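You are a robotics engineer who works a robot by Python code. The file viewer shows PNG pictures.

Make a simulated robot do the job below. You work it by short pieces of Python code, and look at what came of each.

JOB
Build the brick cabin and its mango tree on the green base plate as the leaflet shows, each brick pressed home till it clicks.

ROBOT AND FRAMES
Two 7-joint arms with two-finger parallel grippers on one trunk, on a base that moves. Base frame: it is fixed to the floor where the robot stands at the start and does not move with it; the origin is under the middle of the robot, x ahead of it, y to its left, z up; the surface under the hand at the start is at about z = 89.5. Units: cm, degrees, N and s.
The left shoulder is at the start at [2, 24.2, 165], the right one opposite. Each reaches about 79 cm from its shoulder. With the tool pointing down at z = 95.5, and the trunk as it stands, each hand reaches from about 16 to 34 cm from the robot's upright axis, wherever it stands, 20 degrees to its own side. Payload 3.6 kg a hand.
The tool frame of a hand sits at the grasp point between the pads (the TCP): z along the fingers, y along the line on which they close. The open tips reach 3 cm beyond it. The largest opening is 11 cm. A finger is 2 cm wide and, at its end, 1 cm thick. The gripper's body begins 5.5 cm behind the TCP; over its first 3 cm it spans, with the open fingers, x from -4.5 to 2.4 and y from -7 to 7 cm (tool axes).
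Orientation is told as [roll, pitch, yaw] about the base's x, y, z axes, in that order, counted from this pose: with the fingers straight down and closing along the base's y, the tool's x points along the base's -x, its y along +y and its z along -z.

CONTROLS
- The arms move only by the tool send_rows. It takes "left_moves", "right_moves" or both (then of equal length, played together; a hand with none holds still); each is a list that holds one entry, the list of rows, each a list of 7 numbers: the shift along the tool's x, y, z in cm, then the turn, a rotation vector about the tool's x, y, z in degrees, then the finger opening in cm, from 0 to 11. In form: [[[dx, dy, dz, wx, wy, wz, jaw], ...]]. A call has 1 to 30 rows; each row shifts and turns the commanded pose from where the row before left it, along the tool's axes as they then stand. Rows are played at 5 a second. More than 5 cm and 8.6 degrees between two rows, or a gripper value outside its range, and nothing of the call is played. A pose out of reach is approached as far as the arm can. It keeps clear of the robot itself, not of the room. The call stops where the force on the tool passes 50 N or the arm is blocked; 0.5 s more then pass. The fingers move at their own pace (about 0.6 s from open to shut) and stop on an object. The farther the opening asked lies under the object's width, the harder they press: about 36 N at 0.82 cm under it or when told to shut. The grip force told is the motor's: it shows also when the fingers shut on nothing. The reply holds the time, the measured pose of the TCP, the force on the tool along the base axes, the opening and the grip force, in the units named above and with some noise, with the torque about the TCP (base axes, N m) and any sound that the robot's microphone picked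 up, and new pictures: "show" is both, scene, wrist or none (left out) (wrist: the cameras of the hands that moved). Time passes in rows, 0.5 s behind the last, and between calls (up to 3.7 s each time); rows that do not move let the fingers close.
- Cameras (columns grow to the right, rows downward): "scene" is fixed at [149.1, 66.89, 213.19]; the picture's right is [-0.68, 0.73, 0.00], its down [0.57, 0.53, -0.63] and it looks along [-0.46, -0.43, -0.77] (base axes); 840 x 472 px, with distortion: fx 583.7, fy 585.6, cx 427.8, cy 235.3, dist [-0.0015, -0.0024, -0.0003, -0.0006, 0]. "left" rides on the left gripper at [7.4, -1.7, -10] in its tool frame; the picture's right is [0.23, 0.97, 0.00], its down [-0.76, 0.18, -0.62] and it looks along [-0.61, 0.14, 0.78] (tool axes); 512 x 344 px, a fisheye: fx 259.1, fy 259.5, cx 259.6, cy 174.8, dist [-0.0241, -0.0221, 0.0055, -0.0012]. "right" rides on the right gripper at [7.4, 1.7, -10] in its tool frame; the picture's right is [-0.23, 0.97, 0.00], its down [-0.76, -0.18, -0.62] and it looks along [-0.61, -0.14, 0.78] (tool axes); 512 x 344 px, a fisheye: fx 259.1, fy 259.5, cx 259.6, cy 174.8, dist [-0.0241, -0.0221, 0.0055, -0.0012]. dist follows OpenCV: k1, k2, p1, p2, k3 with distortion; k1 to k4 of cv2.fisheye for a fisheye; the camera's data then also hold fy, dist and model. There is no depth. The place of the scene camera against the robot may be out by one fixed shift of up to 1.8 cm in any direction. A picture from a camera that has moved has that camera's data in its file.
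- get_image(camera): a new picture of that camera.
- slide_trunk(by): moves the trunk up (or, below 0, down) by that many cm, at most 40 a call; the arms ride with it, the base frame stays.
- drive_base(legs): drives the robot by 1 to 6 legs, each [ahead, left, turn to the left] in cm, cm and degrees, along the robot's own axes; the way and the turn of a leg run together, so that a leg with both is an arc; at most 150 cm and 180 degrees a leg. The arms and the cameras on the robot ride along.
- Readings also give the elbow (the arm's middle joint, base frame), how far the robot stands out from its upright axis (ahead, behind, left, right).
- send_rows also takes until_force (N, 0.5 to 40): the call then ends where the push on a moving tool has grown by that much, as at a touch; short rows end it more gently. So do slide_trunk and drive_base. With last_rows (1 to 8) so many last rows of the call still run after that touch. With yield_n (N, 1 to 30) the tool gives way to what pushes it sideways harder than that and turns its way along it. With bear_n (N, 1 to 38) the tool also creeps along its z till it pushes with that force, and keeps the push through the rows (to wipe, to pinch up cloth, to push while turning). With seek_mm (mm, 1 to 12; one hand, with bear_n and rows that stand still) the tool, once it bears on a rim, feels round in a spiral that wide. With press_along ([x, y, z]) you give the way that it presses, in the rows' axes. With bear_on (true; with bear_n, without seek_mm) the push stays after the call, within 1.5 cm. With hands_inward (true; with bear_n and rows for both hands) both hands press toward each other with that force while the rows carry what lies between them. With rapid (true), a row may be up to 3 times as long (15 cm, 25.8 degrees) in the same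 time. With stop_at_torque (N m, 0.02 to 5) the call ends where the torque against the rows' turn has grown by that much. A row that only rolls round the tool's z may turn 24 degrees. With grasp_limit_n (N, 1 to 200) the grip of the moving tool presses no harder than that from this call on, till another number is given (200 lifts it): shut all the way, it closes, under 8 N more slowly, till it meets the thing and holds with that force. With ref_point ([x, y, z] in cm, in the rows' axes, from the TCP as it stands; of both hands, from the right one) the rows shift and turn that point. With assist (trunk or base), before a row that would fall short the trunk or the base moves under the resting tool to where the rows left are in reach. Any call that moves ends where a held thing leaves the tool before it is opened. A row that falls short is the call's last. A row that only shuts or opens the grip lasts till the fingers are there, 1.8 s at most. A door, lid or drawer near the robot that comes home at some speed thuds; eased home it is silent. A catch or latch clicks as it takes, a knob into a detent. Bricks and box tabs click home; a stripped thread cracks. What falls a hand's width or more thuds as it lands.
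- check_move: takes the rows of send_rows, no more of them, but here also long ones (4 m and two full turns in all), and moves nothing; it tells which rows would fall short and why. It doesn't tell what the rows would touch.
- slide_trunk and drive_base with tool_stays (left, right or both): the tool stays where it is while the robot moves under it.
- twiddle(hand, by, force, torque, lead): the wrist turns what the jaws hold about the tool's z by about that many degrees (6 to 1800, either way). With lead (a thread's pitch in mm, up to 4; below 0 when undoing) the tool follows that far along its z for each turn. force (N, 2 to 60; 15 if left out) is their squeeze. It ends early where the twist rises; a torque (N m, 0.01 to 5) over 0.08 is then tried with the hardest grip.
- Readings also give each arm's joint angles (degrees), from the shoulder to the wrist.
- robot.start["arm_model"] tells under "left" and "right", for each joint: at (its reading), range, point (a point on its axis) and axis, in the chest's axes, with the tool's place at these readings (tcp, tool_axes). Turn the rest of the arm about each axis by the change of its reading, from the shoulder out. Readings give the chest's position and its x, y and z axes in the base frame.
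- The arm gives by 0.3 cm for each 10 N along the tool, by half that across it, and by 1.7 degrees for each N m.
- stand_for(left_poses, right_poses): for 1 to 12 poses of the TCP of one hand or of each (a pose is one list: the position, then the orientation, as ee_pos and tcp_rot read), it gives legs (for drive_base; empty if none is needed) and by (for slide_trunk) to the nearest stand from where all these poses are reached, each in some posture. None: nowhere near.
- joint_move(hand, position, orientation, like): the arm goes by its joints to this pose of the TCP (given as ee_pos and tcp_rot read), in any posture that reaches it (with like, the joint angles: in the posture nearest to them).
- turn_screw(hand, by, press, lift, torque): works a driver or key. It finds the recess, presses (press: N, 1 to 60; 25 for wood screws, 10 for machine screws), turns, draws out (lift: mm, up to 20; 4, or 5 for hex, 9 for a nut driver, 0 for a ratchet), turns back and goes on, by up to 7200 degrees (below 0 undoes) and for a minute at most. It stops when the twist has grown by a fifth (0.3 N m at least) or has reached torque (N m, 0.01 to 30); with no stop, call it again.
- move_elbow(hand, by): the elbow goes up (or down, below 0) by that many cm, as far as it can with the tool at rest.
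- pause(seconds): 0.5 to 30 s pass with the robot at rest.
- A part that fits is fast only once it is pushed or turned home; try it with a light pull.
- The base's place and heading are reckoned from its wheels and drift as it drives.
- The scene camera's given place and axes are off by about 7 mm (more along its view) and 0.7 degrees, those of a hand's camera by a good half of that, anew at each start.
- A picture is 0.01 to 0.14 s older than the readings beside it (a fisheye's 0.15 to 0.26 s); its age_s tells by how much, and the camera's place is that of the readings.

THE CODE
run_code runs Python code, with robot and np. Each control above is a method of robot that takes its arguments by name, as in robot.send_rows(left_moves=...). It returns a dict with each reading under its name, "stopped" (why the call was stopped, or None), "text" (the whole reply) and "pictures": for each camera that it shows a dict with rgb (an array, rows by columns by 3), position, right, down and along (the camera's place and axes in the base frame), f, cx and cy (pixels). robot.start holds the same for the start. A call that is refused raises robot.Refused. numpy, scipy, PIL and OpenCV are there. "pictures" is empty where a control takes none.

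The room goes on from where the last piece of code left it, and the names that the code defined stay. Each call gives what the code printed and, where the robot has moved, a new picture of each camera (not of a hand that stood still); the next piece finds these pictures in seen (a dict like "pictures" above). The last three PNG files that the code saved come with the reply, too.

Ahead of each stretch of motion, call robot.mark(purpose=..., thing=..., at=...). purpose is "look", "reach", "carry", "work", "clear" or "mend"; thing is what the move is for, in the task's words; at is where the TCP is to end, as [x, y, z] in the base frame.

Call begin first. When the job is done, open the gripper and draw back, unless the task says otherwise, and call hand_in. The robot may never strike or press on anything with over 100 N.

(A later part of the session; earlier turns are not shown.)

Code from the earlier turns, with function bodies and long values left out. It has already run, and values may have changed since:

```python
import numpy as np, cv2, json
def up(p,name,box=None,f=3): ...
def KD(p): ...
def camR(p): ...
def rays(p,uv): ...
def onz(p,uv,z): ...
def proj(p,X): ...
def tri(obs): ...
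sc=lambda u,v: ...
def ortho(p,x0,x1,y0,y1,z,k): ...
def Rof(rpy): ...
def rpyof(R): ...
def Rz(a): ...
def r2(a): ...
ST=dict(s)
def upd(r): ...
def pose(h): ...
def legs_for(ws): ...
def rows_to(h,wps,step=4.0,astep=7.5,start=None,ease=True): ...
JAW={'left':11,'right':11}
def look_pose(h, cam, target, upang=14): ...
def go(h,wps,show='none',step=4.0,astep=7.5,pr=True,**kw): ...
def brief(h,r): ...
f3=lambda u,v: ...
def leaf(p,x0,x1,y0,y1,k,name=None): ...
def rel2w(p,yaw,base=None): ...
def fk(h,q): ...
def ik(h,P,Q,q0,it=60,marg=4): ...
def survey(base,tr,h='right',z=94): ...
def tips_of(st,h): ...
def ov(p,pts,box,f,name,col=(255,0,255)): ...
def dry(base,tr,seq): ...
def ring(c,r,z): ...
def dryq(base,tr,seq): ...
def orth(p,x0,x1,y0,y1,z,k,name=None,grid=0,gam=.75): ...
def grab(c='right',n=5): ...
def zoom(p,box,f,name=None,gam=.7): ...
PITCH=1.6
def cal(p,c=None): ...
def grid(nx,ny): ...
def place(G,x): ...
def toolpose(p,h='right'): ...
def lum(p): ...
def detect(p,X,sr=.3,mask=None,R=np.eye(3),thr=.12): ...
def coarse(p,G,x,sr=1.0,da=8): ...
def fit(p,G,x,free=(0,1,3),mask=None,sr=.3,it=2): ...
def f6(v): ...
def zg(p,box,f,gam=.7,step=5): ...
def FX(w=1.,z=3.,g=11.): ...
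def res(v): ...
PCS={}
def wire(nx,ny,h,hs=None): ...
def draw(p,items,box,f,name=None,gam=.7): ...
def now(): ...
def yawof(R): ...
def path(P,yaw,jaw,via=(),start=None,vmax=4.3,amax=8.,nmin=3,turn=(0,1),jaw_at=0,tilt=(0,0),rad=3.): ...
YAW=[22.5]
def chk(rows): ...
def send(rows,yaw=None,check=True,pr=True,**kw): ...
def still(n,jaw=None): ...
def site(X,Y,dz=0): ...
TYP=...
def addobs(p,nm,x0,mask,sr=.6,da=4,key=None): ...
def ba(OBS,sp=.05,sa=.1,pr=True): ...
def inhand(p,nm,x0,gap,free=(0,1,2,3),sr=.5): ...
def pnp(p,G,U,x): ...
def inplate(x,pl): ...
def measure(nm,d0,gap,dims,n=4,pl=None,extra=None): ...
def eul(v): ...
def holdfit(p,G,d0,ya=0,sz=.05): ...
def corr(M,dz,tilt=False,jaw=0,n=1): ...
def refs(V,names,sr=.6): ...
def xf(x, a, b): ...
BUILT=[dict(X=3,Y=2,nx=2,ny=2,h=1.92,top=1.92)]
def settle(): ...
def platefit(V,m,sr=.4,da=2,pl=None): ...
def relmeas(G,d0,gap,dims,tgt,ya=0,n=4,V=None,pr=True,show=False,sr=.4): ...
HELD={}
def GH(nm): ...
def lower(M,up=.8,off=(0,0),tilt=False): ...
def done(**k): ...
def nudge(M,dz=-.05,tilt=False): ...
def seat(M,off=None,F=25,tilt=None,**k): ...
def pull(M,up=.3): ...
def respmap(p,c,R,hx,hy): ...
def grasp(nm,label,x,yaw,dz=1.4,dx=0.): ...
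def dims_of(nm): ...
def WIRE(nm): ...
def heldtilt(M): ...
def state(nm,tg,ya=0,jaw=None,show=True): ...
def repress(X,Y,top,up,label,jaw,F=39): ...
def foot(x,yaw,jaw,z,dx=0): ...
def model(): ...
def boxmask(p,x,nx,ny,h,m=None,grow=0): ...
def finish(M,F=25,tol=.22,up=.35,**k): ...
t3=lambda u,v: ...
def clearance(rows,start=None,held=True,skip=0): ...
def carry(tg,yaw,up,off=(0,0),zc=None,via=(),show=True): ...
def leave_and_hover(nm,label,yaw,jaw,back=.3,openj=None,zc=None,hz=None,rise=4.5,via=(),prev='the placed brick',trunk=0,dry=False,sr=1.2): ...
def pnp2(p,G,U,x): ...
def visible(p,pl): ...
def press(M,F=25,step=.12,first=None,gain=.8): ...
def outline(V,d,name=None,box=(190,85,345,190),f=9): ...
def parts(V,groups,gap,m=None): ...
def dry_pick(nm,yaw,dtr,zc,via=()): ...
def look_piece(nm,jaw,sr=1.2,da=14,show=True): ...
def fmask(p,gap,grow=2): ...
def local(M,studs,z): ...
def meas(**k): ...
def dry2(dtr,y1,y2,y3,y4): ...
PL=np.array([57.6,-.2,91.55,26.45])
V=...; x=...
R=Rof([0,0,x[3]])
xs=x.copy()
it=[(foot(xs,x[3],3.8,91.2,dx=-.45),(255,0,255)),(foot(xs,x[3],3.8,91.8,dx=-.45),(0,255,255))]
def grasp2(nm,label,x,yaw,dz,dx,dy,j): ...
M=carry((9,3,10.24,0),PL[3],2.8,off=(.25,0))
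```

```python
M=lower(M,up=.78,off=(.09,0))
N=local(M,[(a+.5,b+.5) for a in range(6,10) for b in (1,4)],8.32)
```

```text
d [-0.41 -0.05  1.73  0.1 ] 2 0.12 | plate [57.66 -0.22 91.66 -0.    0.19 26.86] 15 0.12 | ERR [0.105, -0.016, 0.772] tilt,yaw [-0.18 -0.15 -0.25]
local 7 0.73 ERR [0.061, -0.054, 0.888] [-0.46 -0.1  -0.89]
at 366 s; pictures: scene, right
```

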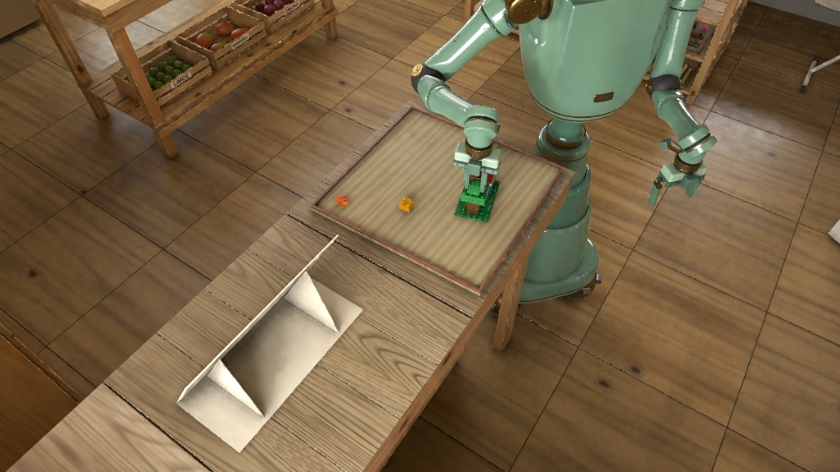

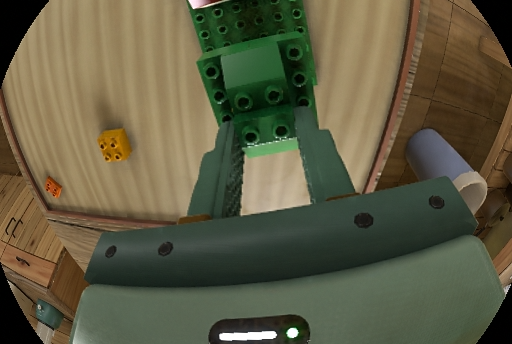

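```python
N=local(M,[(a+.5,b+.5) for a in range(6,8) for b in (1,4)],8.32)
N2=local(M,[(a+.5,b+.5) for a in range(6,8) for b in (1,4)]+[(8.5,4.5)],8.32)
print(BUILT[-4:])
V=M['V']; w=M['w']
G=np.array([[(a+.5-5)*PITCH,(b+.5-3)*PITCH,8.32] for a in range(6,10) for b in (1,4)]+[[(7.5-5)*PITCH,(b+.5-3)*PITCH,10.24] for b in (2,3)])
draw(V,[(G@M['Rp'].T+w[:3],(255,255,0))],(180,10,340,170),6,'a.png',gam=.55);
```

```text
local 4 0.13 ERR [0.099, -0.024, 0.753] [-0.25  0.08 -0.35]
local 5 0.14 ERR [0.095, -0.019, 0.775] [-0.23  0.07 -0.32]
[{'X': 8, 'Y': 3, 'nx': 4, 'ny': 4, 'h': 0.64, 'top': 6.4}, {'X': 8, 'Y': 4, 'nx': 4, 'ny': 2, 'h': 1.92, 'top': 8.32}, {'X': 8, 'Y': 2, 'nx': 4, 'ny': 2, 'h': 1.92, 'top': 8.32}, {'X': 7, 'Y': 3, 'nx': 2, 'ny': 2, 'h': 1.92, 'top': 10.24, 'bare': 6}]
at 366 s; pictures: a.png
```

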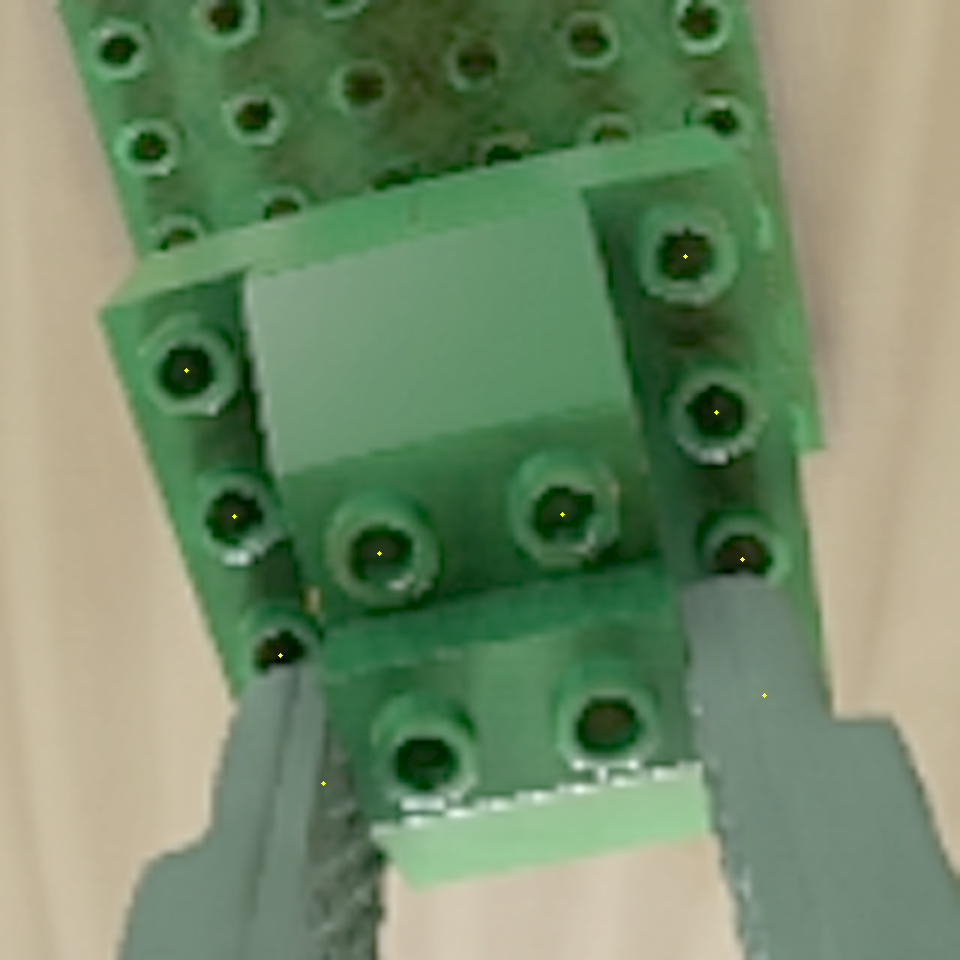

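```python
M=nudge(M,dz=-.1)
if np.hypot(*M['err'][:2])<.09: M=finish(M,F=30,tol=.09,bare=9)
```

```text
d [-0.41 -0.05  1.73  0.1 ] 2 0.09 | plate [57.65 -0.24 91.49  0.07  0.15 26.87] 14 0.17 | ERR [0.069, -0.068, 0.704] tilt,yaw [-0.16 -0.2   0.16]
at 367 s; pictures: scene
```

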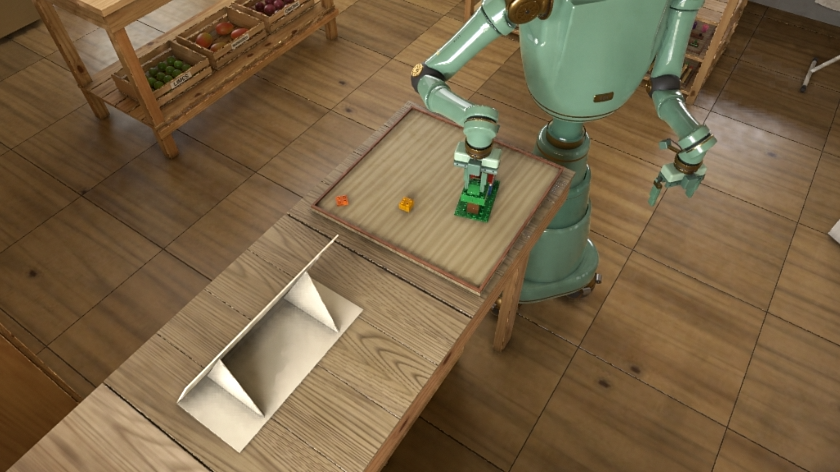

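```python
N=local(M,[(a+.5,b+.5) for a in range(6,8) for b in (1,4)],8.32)
M['err'][:2]=(M['err'][:2]+N['err'][:2])/2
M=finish(M,F=30,tol=.15,bare=9)
```

```text
local 4 0.12 ERR [0.065, -0.082, 0.686] [-0.15  0.01 -0.03]
press: heard click | stop stopped in row 16 (right hand): th F [1.9, 0.3, 4.0] pos [63.0, 2.76, 103.19] gap 3.04
d [-0.42 -0.05  1.71  0.16] 2 0.19 | plate [57.69 -0.19 91.61  0.    0.18 26.99] 11 0.13 | ERR [0.127, -0.005, -0.158] tilt,yaw [-0.21 -0.35  0.06]
NOT HOME
at 371 s; pictures: scene, right
```

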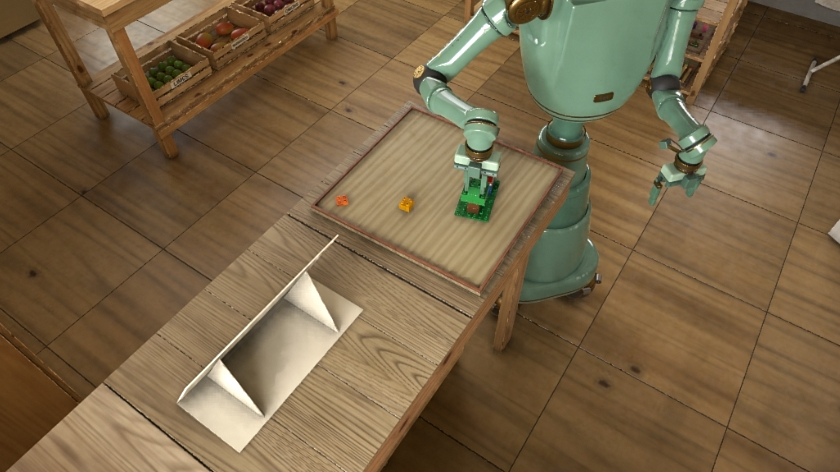

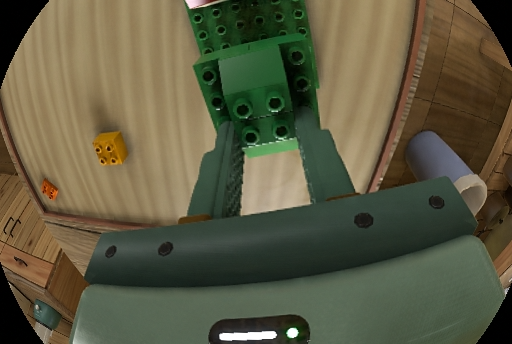

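```python
N=local(M,[(a+.5,b+.5) for a in range(6,8) for b in (1,4)],8.32)
V=M['V']; w=M['w']
G=np.array([[(a+.5-5)*PITCH,(b+.5-3)*PITCH,8.32] for a in range(6,10) for b in (1,4)]+[[(a-5)*PITCH,(b+.5-3)*PITCH,10.24] for b in (2,3) for a in (7.5,8.5)]+[[(a+.5-5)*PITCH,(b+.5-3)*PITCH,0] for a in range(4,7) for b in range(6)])
draw(V,[(G@M['Rp'].T+w[:3],(255,255,0))],(180,0,340,170),6,'a.png',gam=.55);
```

```text
local 4 0.08 ERR [0.119, -0.018, -0.169] [-0.25 -0.13 -0.17]
at 371 s; pictures: a.png
```

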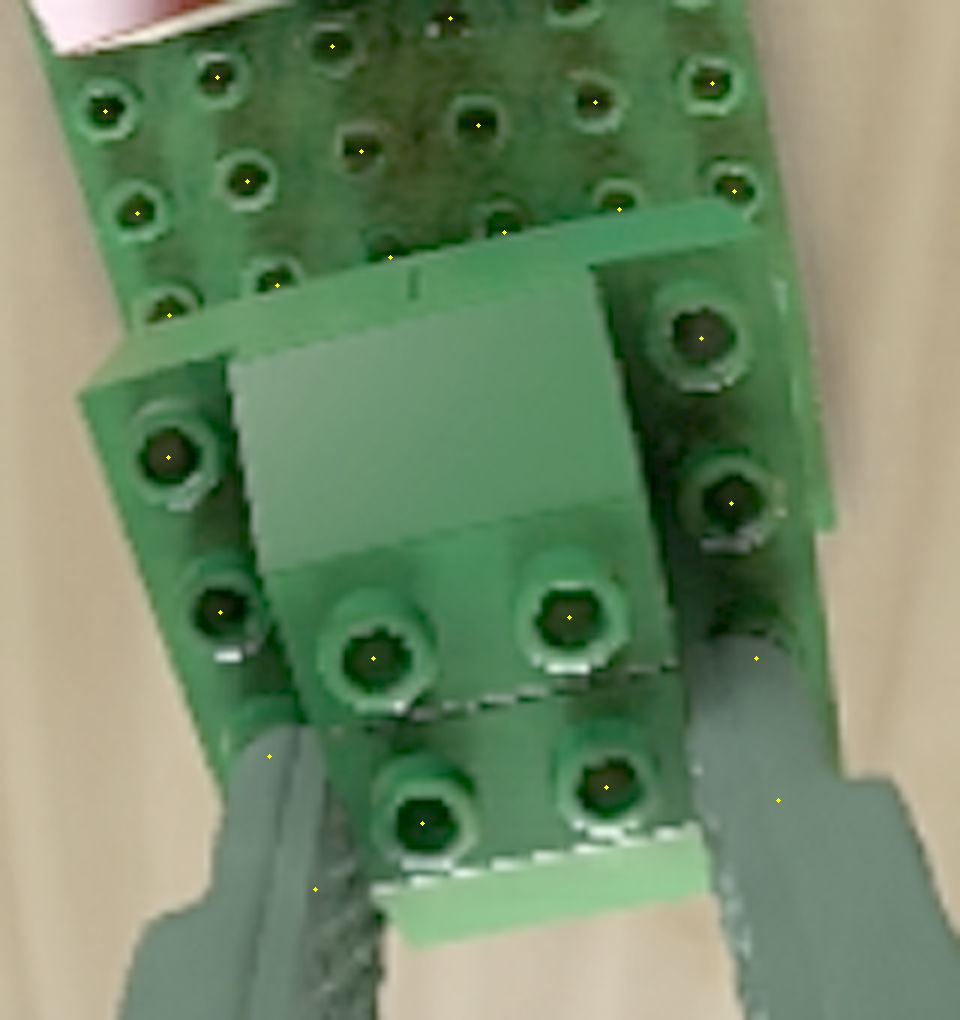

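```python
HELD['d']=M['d']; M=pull(M,.3)
if M['holds']: done(bare=9)
V=M['V']; w=M['w']
draw(V,[(G@M['Rp'].T+w[:3],(255,255,0))],(180,0,340,170),6,'a.png',gam=.55);
```

```text
pull: F [-0.25, 0.47, -1.39] None None [63.01, 2.49, 103.35]
d [-0.41 -0.05  1.68  0.12] 2 0.14 | plate [57.58 -0.28 91.76  0.17 -0.02 27.12] 12 0.11 | ERR [0.108, -0.009, -0.112] tilt,yaw [-0.28 -0.19  0.  ]
holds True rose 0.19
{'X': 9, 'Y': 3, 'nx': 2, 'ny': 2, 'h': 1.92, 'top': 10.24, 'bare': 9}
at 371 s; pictures: scene, a.png
```

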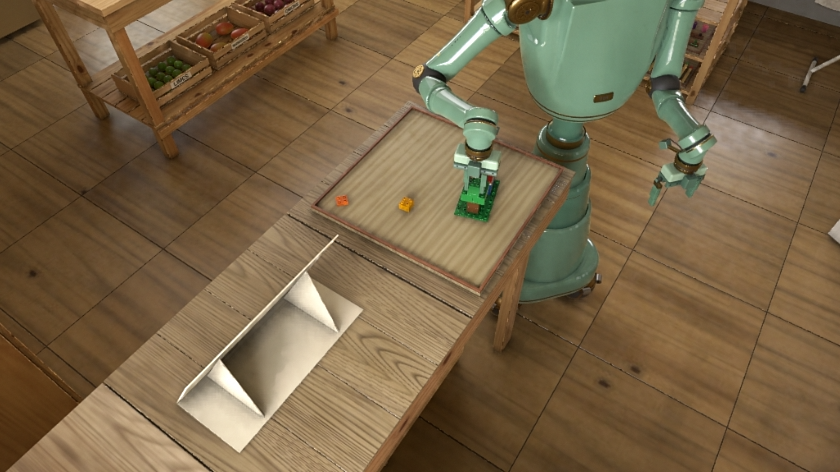

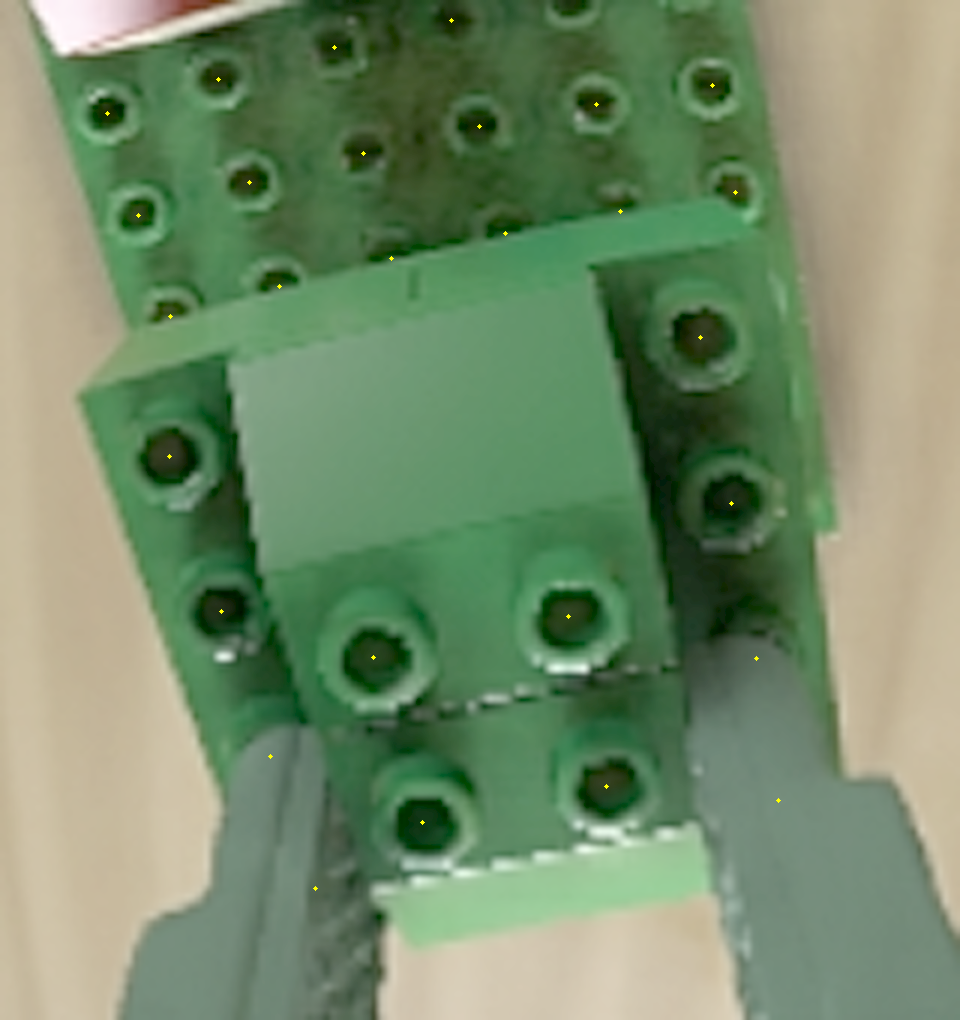

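```python
print(PCS['org'],TYP['org'])
V,x,n,e=leave_and_hover('org','the orange 2x2 plate (step 11)',56.6,5.0,back=.24,hz=96.3,prev='the second green slope')
print(x,n,e)
```

```text
[ 84.78 -27.26  91.55  56.59] (array([[-0.8, -0.8,  0. ],
       [-0.8,  0.8,  0. ],
       [ 0.8, -0.8,  0. ],
       [ 0.8,  0.8,  0. ]]), 0.64)
clearance [0.7, 1.1, 1.7, 2.2, 4.5, 7.8, 9.0, 9.0, 9.0, 9.0, 9.0, 9.0, 9.0] every row is in reach
t 375.2 pos [84.6, -27.31, 96.18] rot [0.3, 0.4, 56.3] F [-0.4, 1.0, -0.7] M [-0.02, 0.01, 0.0] gap 5.05 grip 0.1 elb [56.59, -23.65, 120.58] stop None {"right joints allow a turn about the tool's z of": [210.0, -140.0]}
org [ 84.91 -27.22  91.61  56.42] 4 0.04 moved [ 0.13  0.04  0.06 -0.16] in tool [-0.38 -0.16  4.58]
[ 84.91 -27.22  91.61  56.42] 4 0.04394859551859486
at 376 s; pictures: scene, right, a.png
```

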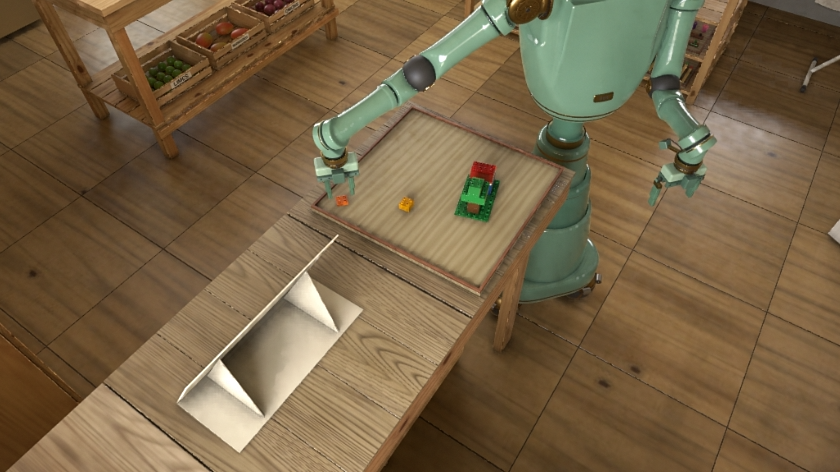

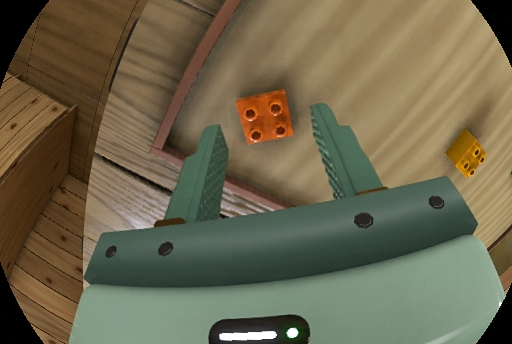

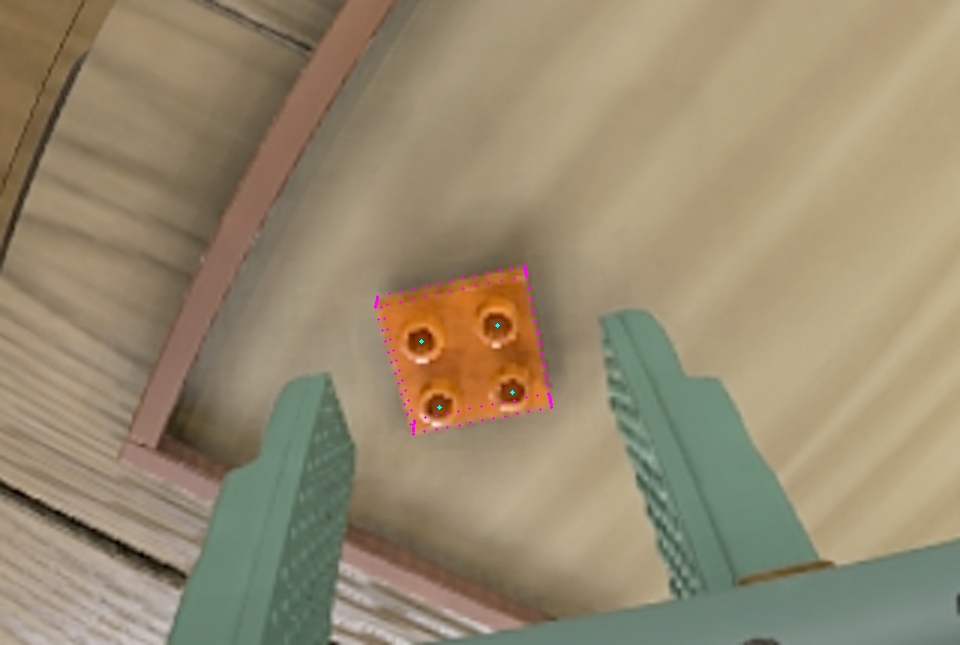

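```python
draw(V,[(foot(x,x[3],5.0,90.6),(255,0,255))],(130,40,390,240),4,'b.png')
xg=x.copy(); xg[2]=91.58
r=grasp('org','the orange 2x2 plate (step 11)',xg,x[3],dz=2.32)
print(HELD['ok']); outline(HELD['V'],HELD['d'],'a.png');
```

```text
t 377.5 pos [84.7, -26.98, 94.01] rot [-0.4, -0.1, 56.5] F [-0.3, -0.4, 0.8] M [-0.01, 0.01, 0.01] gap 3.08 grip 35.5 elb [56.87, -22.63, 120.37] stop None {"right joints allow a turn about the tool's z of": [220.0, -140.0]}
held [ 0.1  -0.03  2.32  0.11] 4 0.16 ya 0
True
at 378 s; pictures: scene, right, b.png, a.png
```

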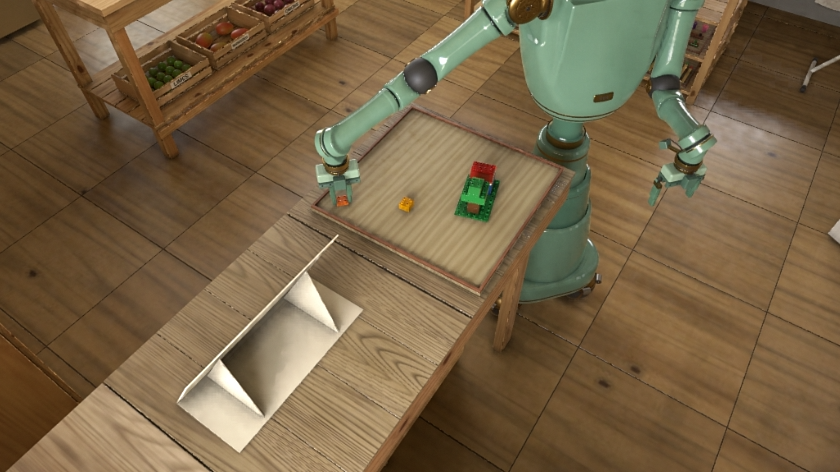

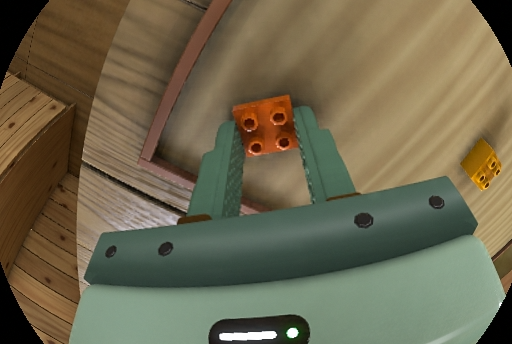

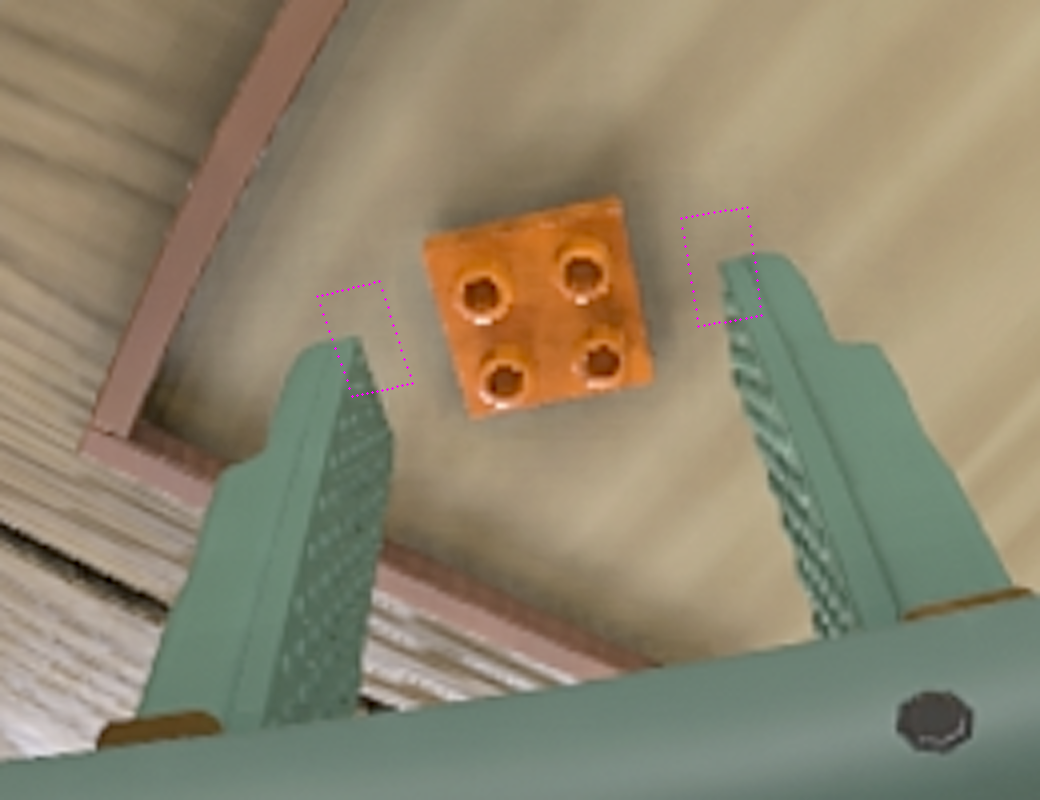

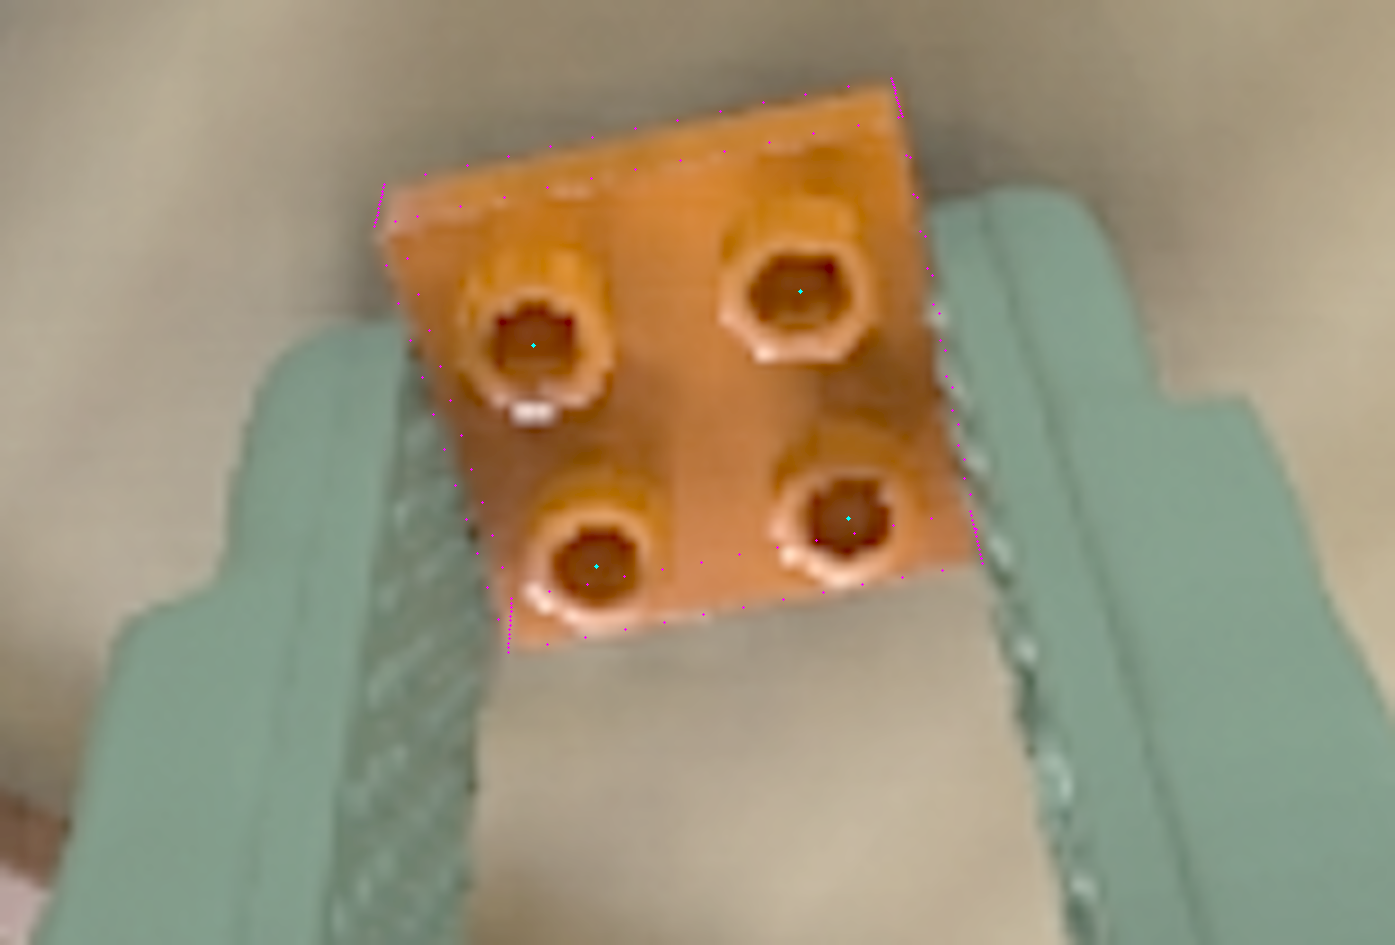

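```python
def carry2(tg,yaw,up):
    P,R=now(); Q=Rof([0,0,yaw]); T=site(*tg[:3])-Q@HELD['d']; H=T+[0,0,up]; zc=H[2]+1.6
    u=(P-H)[:2]; u/=np.linalg.norm(u)
    rows=path(H,yaw,0,via=[[P[0],P[1],P[2]+4],[*(H[:2]+9*u),zc],[H[0],H[1],zc]],turn=(2.5,.93),rad=2.2)
    c=clearance(rows); print('clearance',c)
    if min(c[:-3])<1.0 or min(c)<.3: raise RuntimeError('too close')
    robot.mark(purpose='carry',thing=HELD['label'],at=T.tolist())
    send(rows,yaw=yaw); settle(); HELD['tg']=tg
    return meas(show=True,sr=.7)
M=carry2((8,3,10.88,0),PL[3],1.1)
```

```text
clearance [9.0, 9.0, 9.0, 9.0, 9.0, 9.0, 9.0, 6.3, 3.7, 2.3, 1.9, 0.7]
t 380.4 pos [62.02, 1.94, 105.84] rot [0.1, 0.1, 27.0] F [0.3, -0.6, 0.1] M [-0.02, 0.01, -0.01] gap 3.08 grip 35.6 elb [55.3, -26.04, 120.6] stop None {"right joints allow a turn about the tool's z of": [70.0, -280.0]}
d [ 0.06 -0.04  2.32  0.1 ] 4 0.1 | plate [57.45 -0.19 91.58  0.05  0.3  27.18] 15 0.17 | ERR [0.117, -0.156, 1.163] tilt,yaw [-0.04 -0.14 -0.07]
at 381 s; pictures: scene, right, a.png
```

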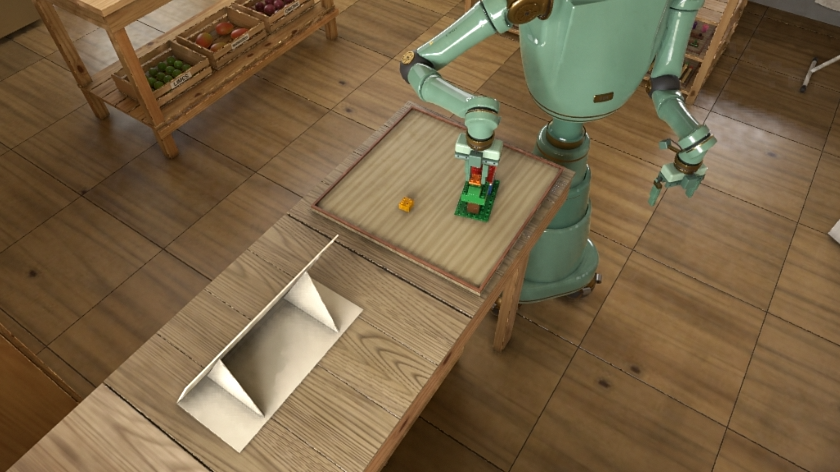

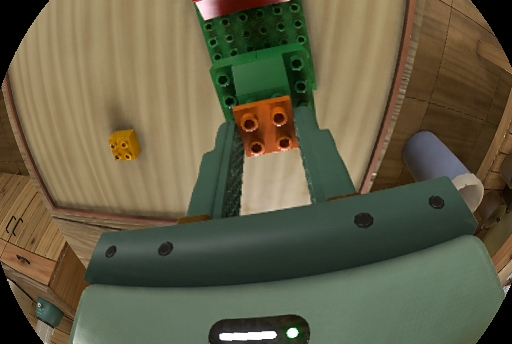

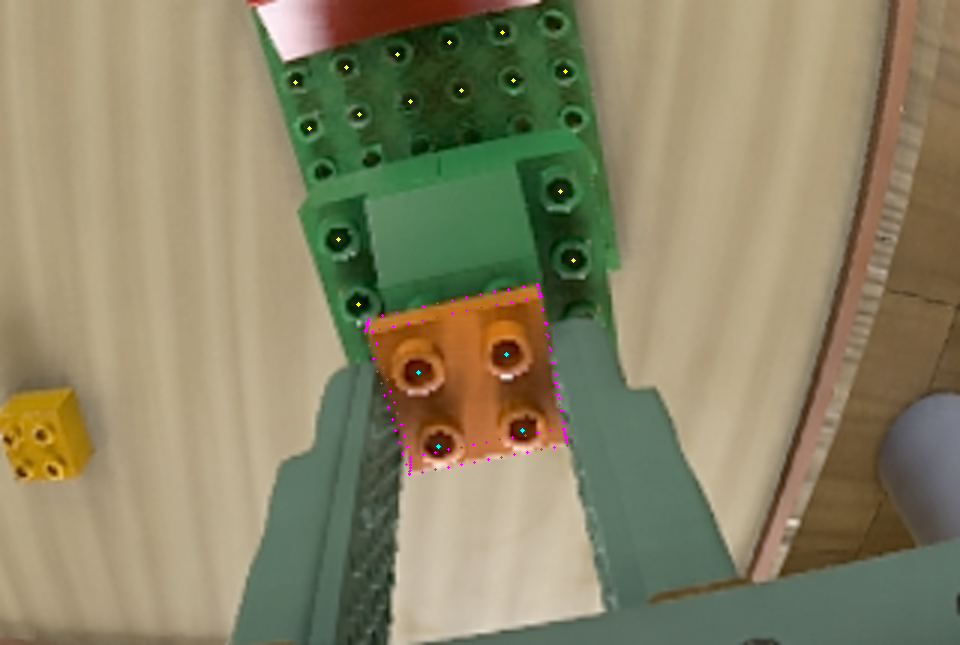

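```python
CS=[(a+.5,b+.5) for a in range(6,8) for b in (1,4)]
N=local(M,CS,8.32)
M['err'][:2]=(M['err'][:2]+N['err'][:2])/2
M=lower(M,up=.72)
N=local(M,CS,8.32)
outline(M['V'],M['d'],'a.png',box=(190,45,345,170),f=8);
```

```text
local 4 0.09 ERR [0.131, -0.164, 1.14] [-0.05  0.21 -0.34]
d [ 0.06 -0.04  2.32  0.11] 4 0.09 | plate [57.47 -0.24 91.58  0.03  0.36 27.2 ] 16 0.15 | ERR [0.004, -0.031, 0.722] tilt,yaw [ 0.01 -0.22 -0.01]
local 4 0.1 ERR [0.016, -0.033, 0.707] [-0.01  0.18 -0.12]
at 382 s; pictures: scene, right, a.png
```

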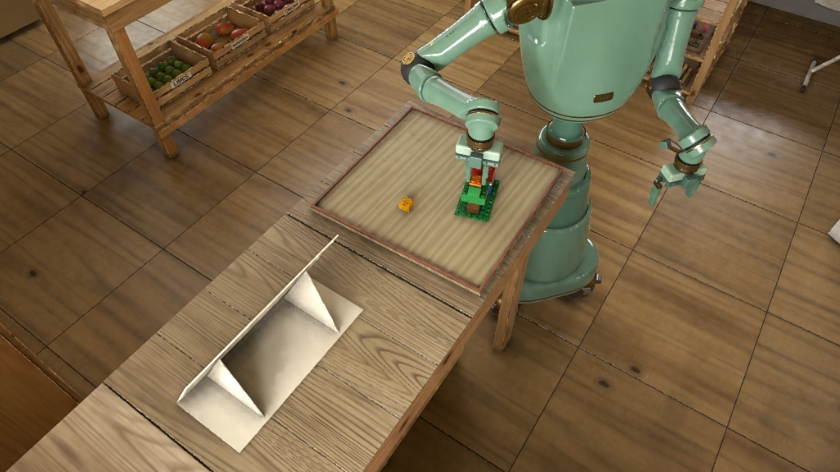

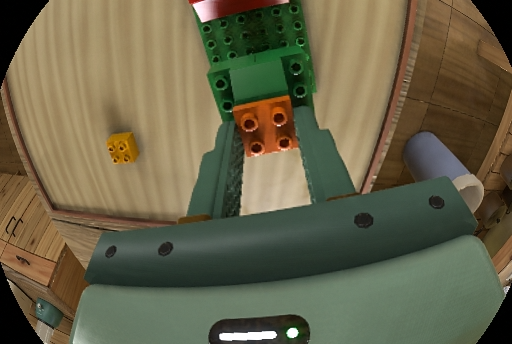

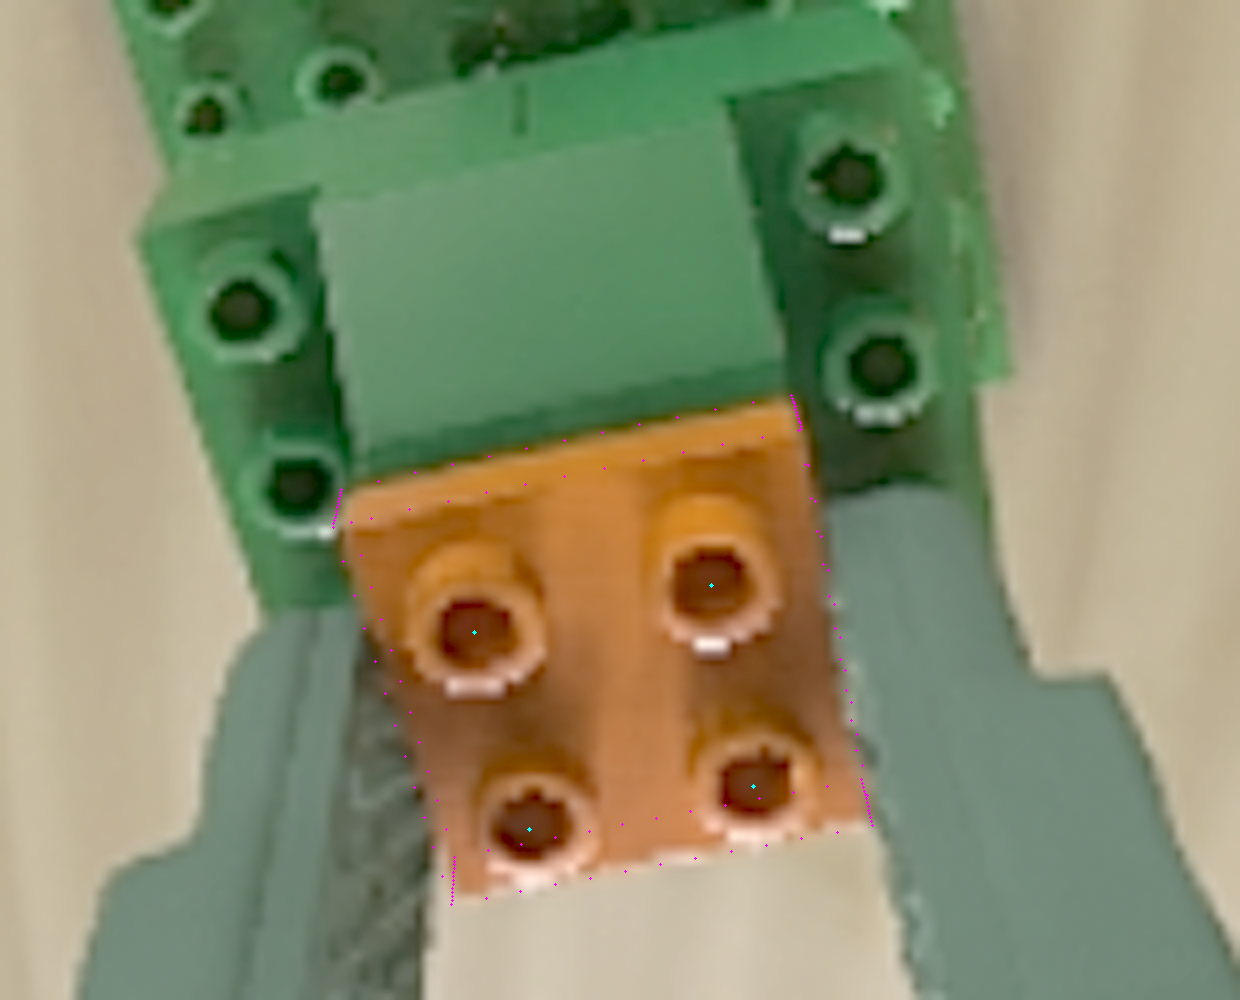

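```python
M=press(M,F=34)
N=local(M,CS,8.32)
outline(M['V'],M['d'],'a.png',box=(190,45,345,170),f=8);
```

```text
press: heard click | stop stopped in row 18 (right hand): th F [1.1, -1.2, 1.2] pos [61.87, 2.22, 104.59] gap 3.08
d [-0.01 -0.05  2.24  0.11] 4 0.16 | plate [57.46 -0.19 91.5  -0.1   0.03 27.45] 15 0.15 | ERR [0.049, -0.008, -0.002] tilt,yaw [-0.06 -0.47 -0.19]
local 4 0.15 ERR [0.054, -0.014, -0.04] [-0.22 -0.36 -0.51]
at 386 s; pictures: scene, right, a.png
```

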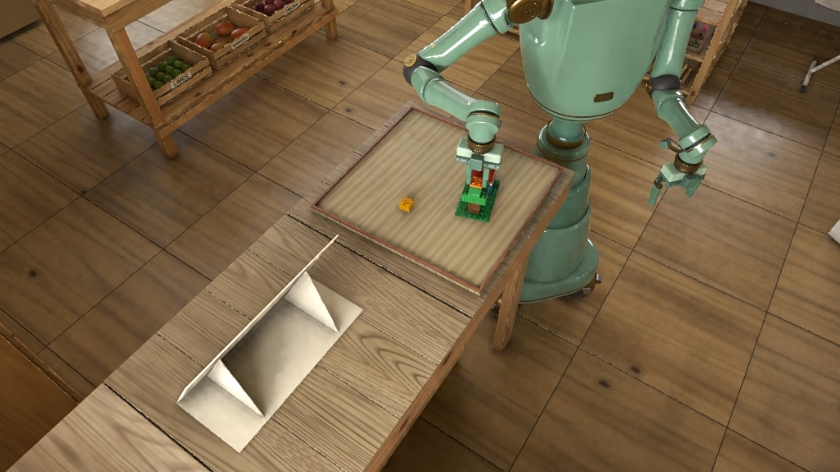

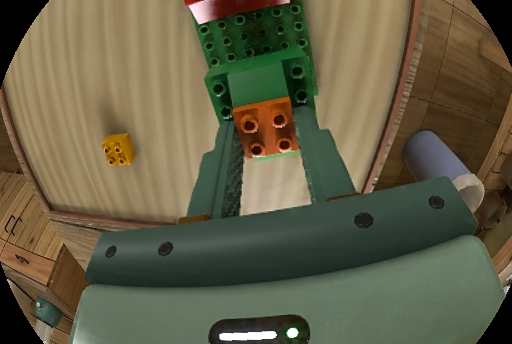

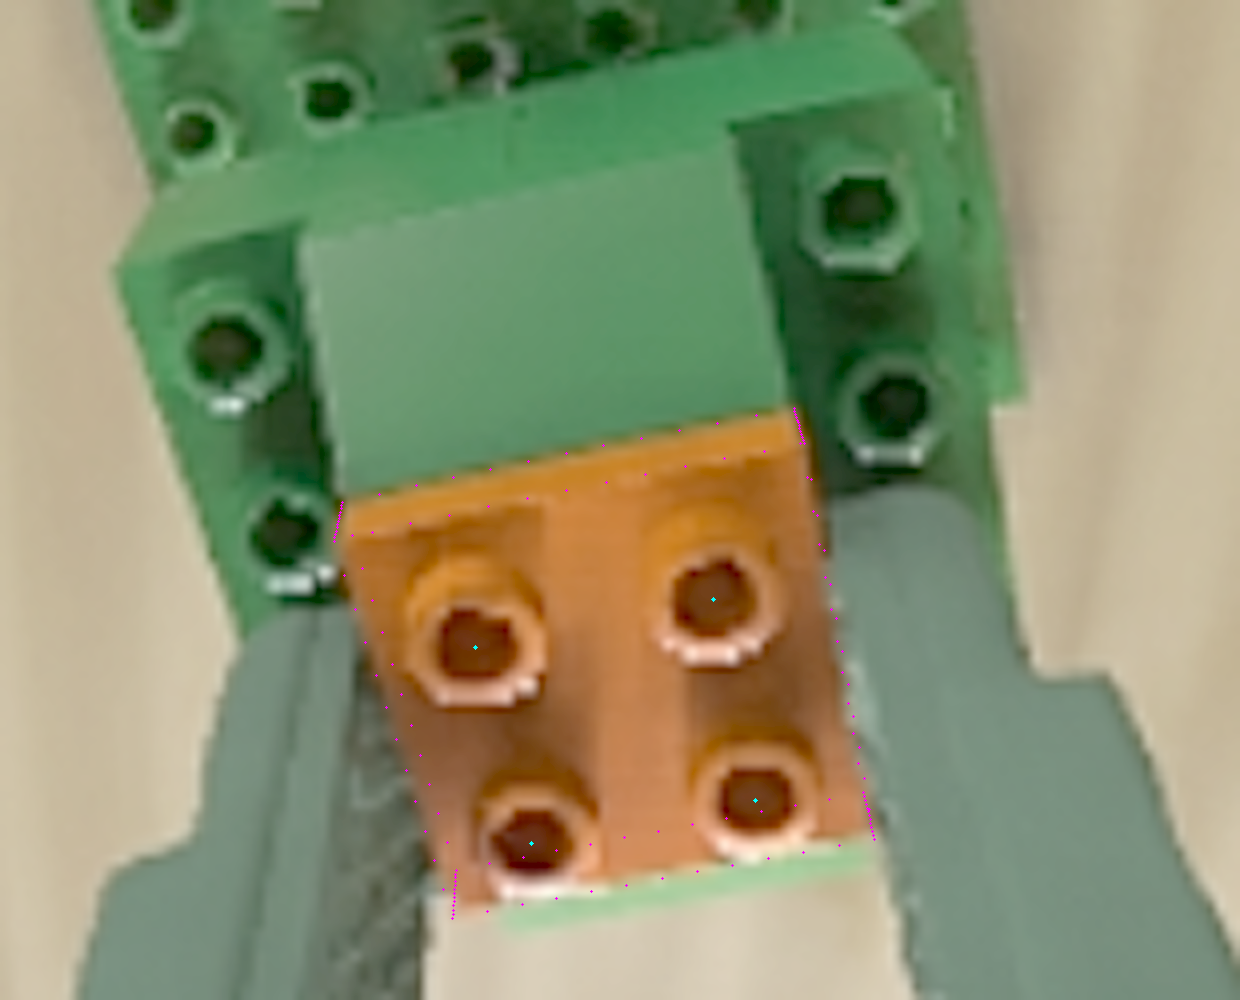

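```python
HELD['d']=M['d']; M=pull(M,.3)
N=local(M,CS,8.32)
if M['holds']: done()
```

```text
pull: F [0.08, -0.53, -1.99] None None [61.83, 2.22, 104.69]
d [ 0.01 -0.04  2.21  0.09] 4 0.18 | plate [57.46 -0.32 91.66  0.05 -0.04 27.53] 16 0.14 | ERR [0.032, -0.011, 0.021] tilt,yaw [ 0.01 -0.09 -0.26]
holds True rose 0.16
local 4 0.17 ERR [0.041, -0.017, -0.007] [ 0.01 -0.05 -0.42]
{'X': 8, 'Y': 3, 'nx': 2, 'ny': 2, 'h': 0.64, 'top': 10.88}
at 387 s; pictures: scene
```

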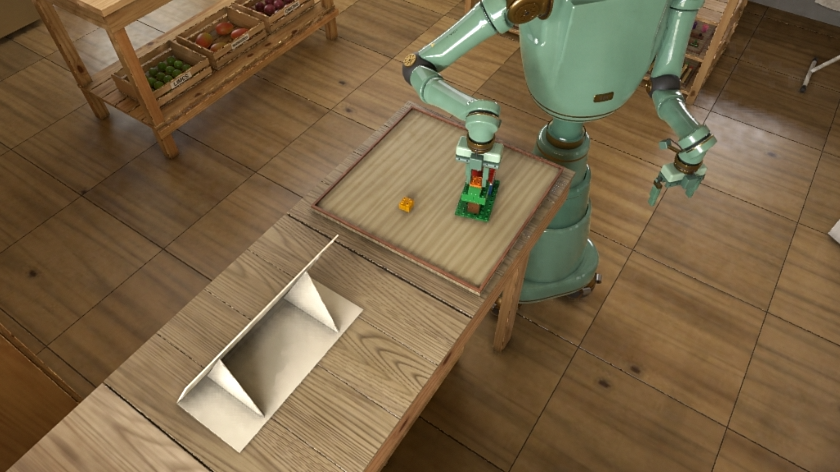

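```python
V=grab(n=6)
def SG(st,z): return np.array([[(a-5)*PITCH,(b-3)*PITCH,z] for a,b in st])
w=M['w']; Rp=M['Rp']
def fitgrp(V,G,w,Rp,free=False):
    D=detect(V,G@Rp.T+w[:3],.35); I=[d[0] for d in D]; U=np.array([d[1] for d in D])
    return I,U
Gb=SG([(a+.5,b+.5) for a in (4,5) for b in range(6)],0); Gc=SG(CS,8.32); Go=SG([(a,b) for a in (7.5,8.5) for b in (2.5,3.5)],10.88)
q=cal(V)
for nm,G in (('base',Gb),('crown',Gc),('orange',Go)):
    I,U=fitgrp(V,G,w,Rp); res=U-proj(q,G[I]@Rp.T+w[:3]); print(nm,len(I),'mean px',res.mean(0).round(2),'rms',np.sqrt((res**2).mean()).round(2))
```

```text
base 12 mean px [-0. -0.] rms 0.11
crown 4 mean px [-0.    0.03] rms 0.19
orange 4 mean px [-0.07  0.7 ] rms 0.53
at 387 s; pictures: none, as the robot has not moved
```

```python
P,R=now(); back=.24; Pd=P-[0,0,back]; openj=ST['right_finger_gap']+1.8; E=[60,-16,112.]
keep=JAW['right']; JAW['right']=openj
b=path(E,YAW[0],8.,via=[[P[0],P[1],Pd[2]+5.5]],start=(Pd,R),jaw_at=4,rad=2.5); JAW['right']=keep
a=[[0,0,back,0,0,0,keep]]+still(1,openj)
PL[2]=91.55; c=clearance(b,start=(Pd,R),held=False); t=chk(a+b); print(c,t)
if t.startswith('every') and min(c[2:])>.9:
    robot.mark(purpose='clear',thing='the finished cabin and mango tree',at=E)
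    r=send(a,check=False); print(r.get('heard'))
    r=send(b,check=False); print(r.get('heard')); settle()
    V=grab(n=6); zoom(V,(310,30,470,200),7,'a.png',gam=.65)
```

```text
[0.8, 1.9, 4.1, 4.9, 5.7, 8.0, 9.0, 9.0] every row is in reach
t 388.0 pos [61.69, 2.09, 104.63] rot [0.1, -0.2, 27.0] F [-0.1, -0.1, 0.1] M [0.03, 0.0, 0.01] gap 4.88 grip 0.1 elb [54.5, -25.5, 119.73] stop None {"right joints allow a turn about the tool's z of": [70.0, -280.0]}
None
t 390.0 pos [60.1, -15.96, 111.82] rot [0.0, 0.1, 27.1] F [0.0, -0.2, -0.2] M [-0.02, -0.02, -0.02] gap 8.0 grip 0.0 elb [41.8, -36.7, 121.98] stop None {"right joints allow a turn about the tool's z of": [100.0, -270.0]}
None
at 391 s; pictures: scene, right, a.png
```

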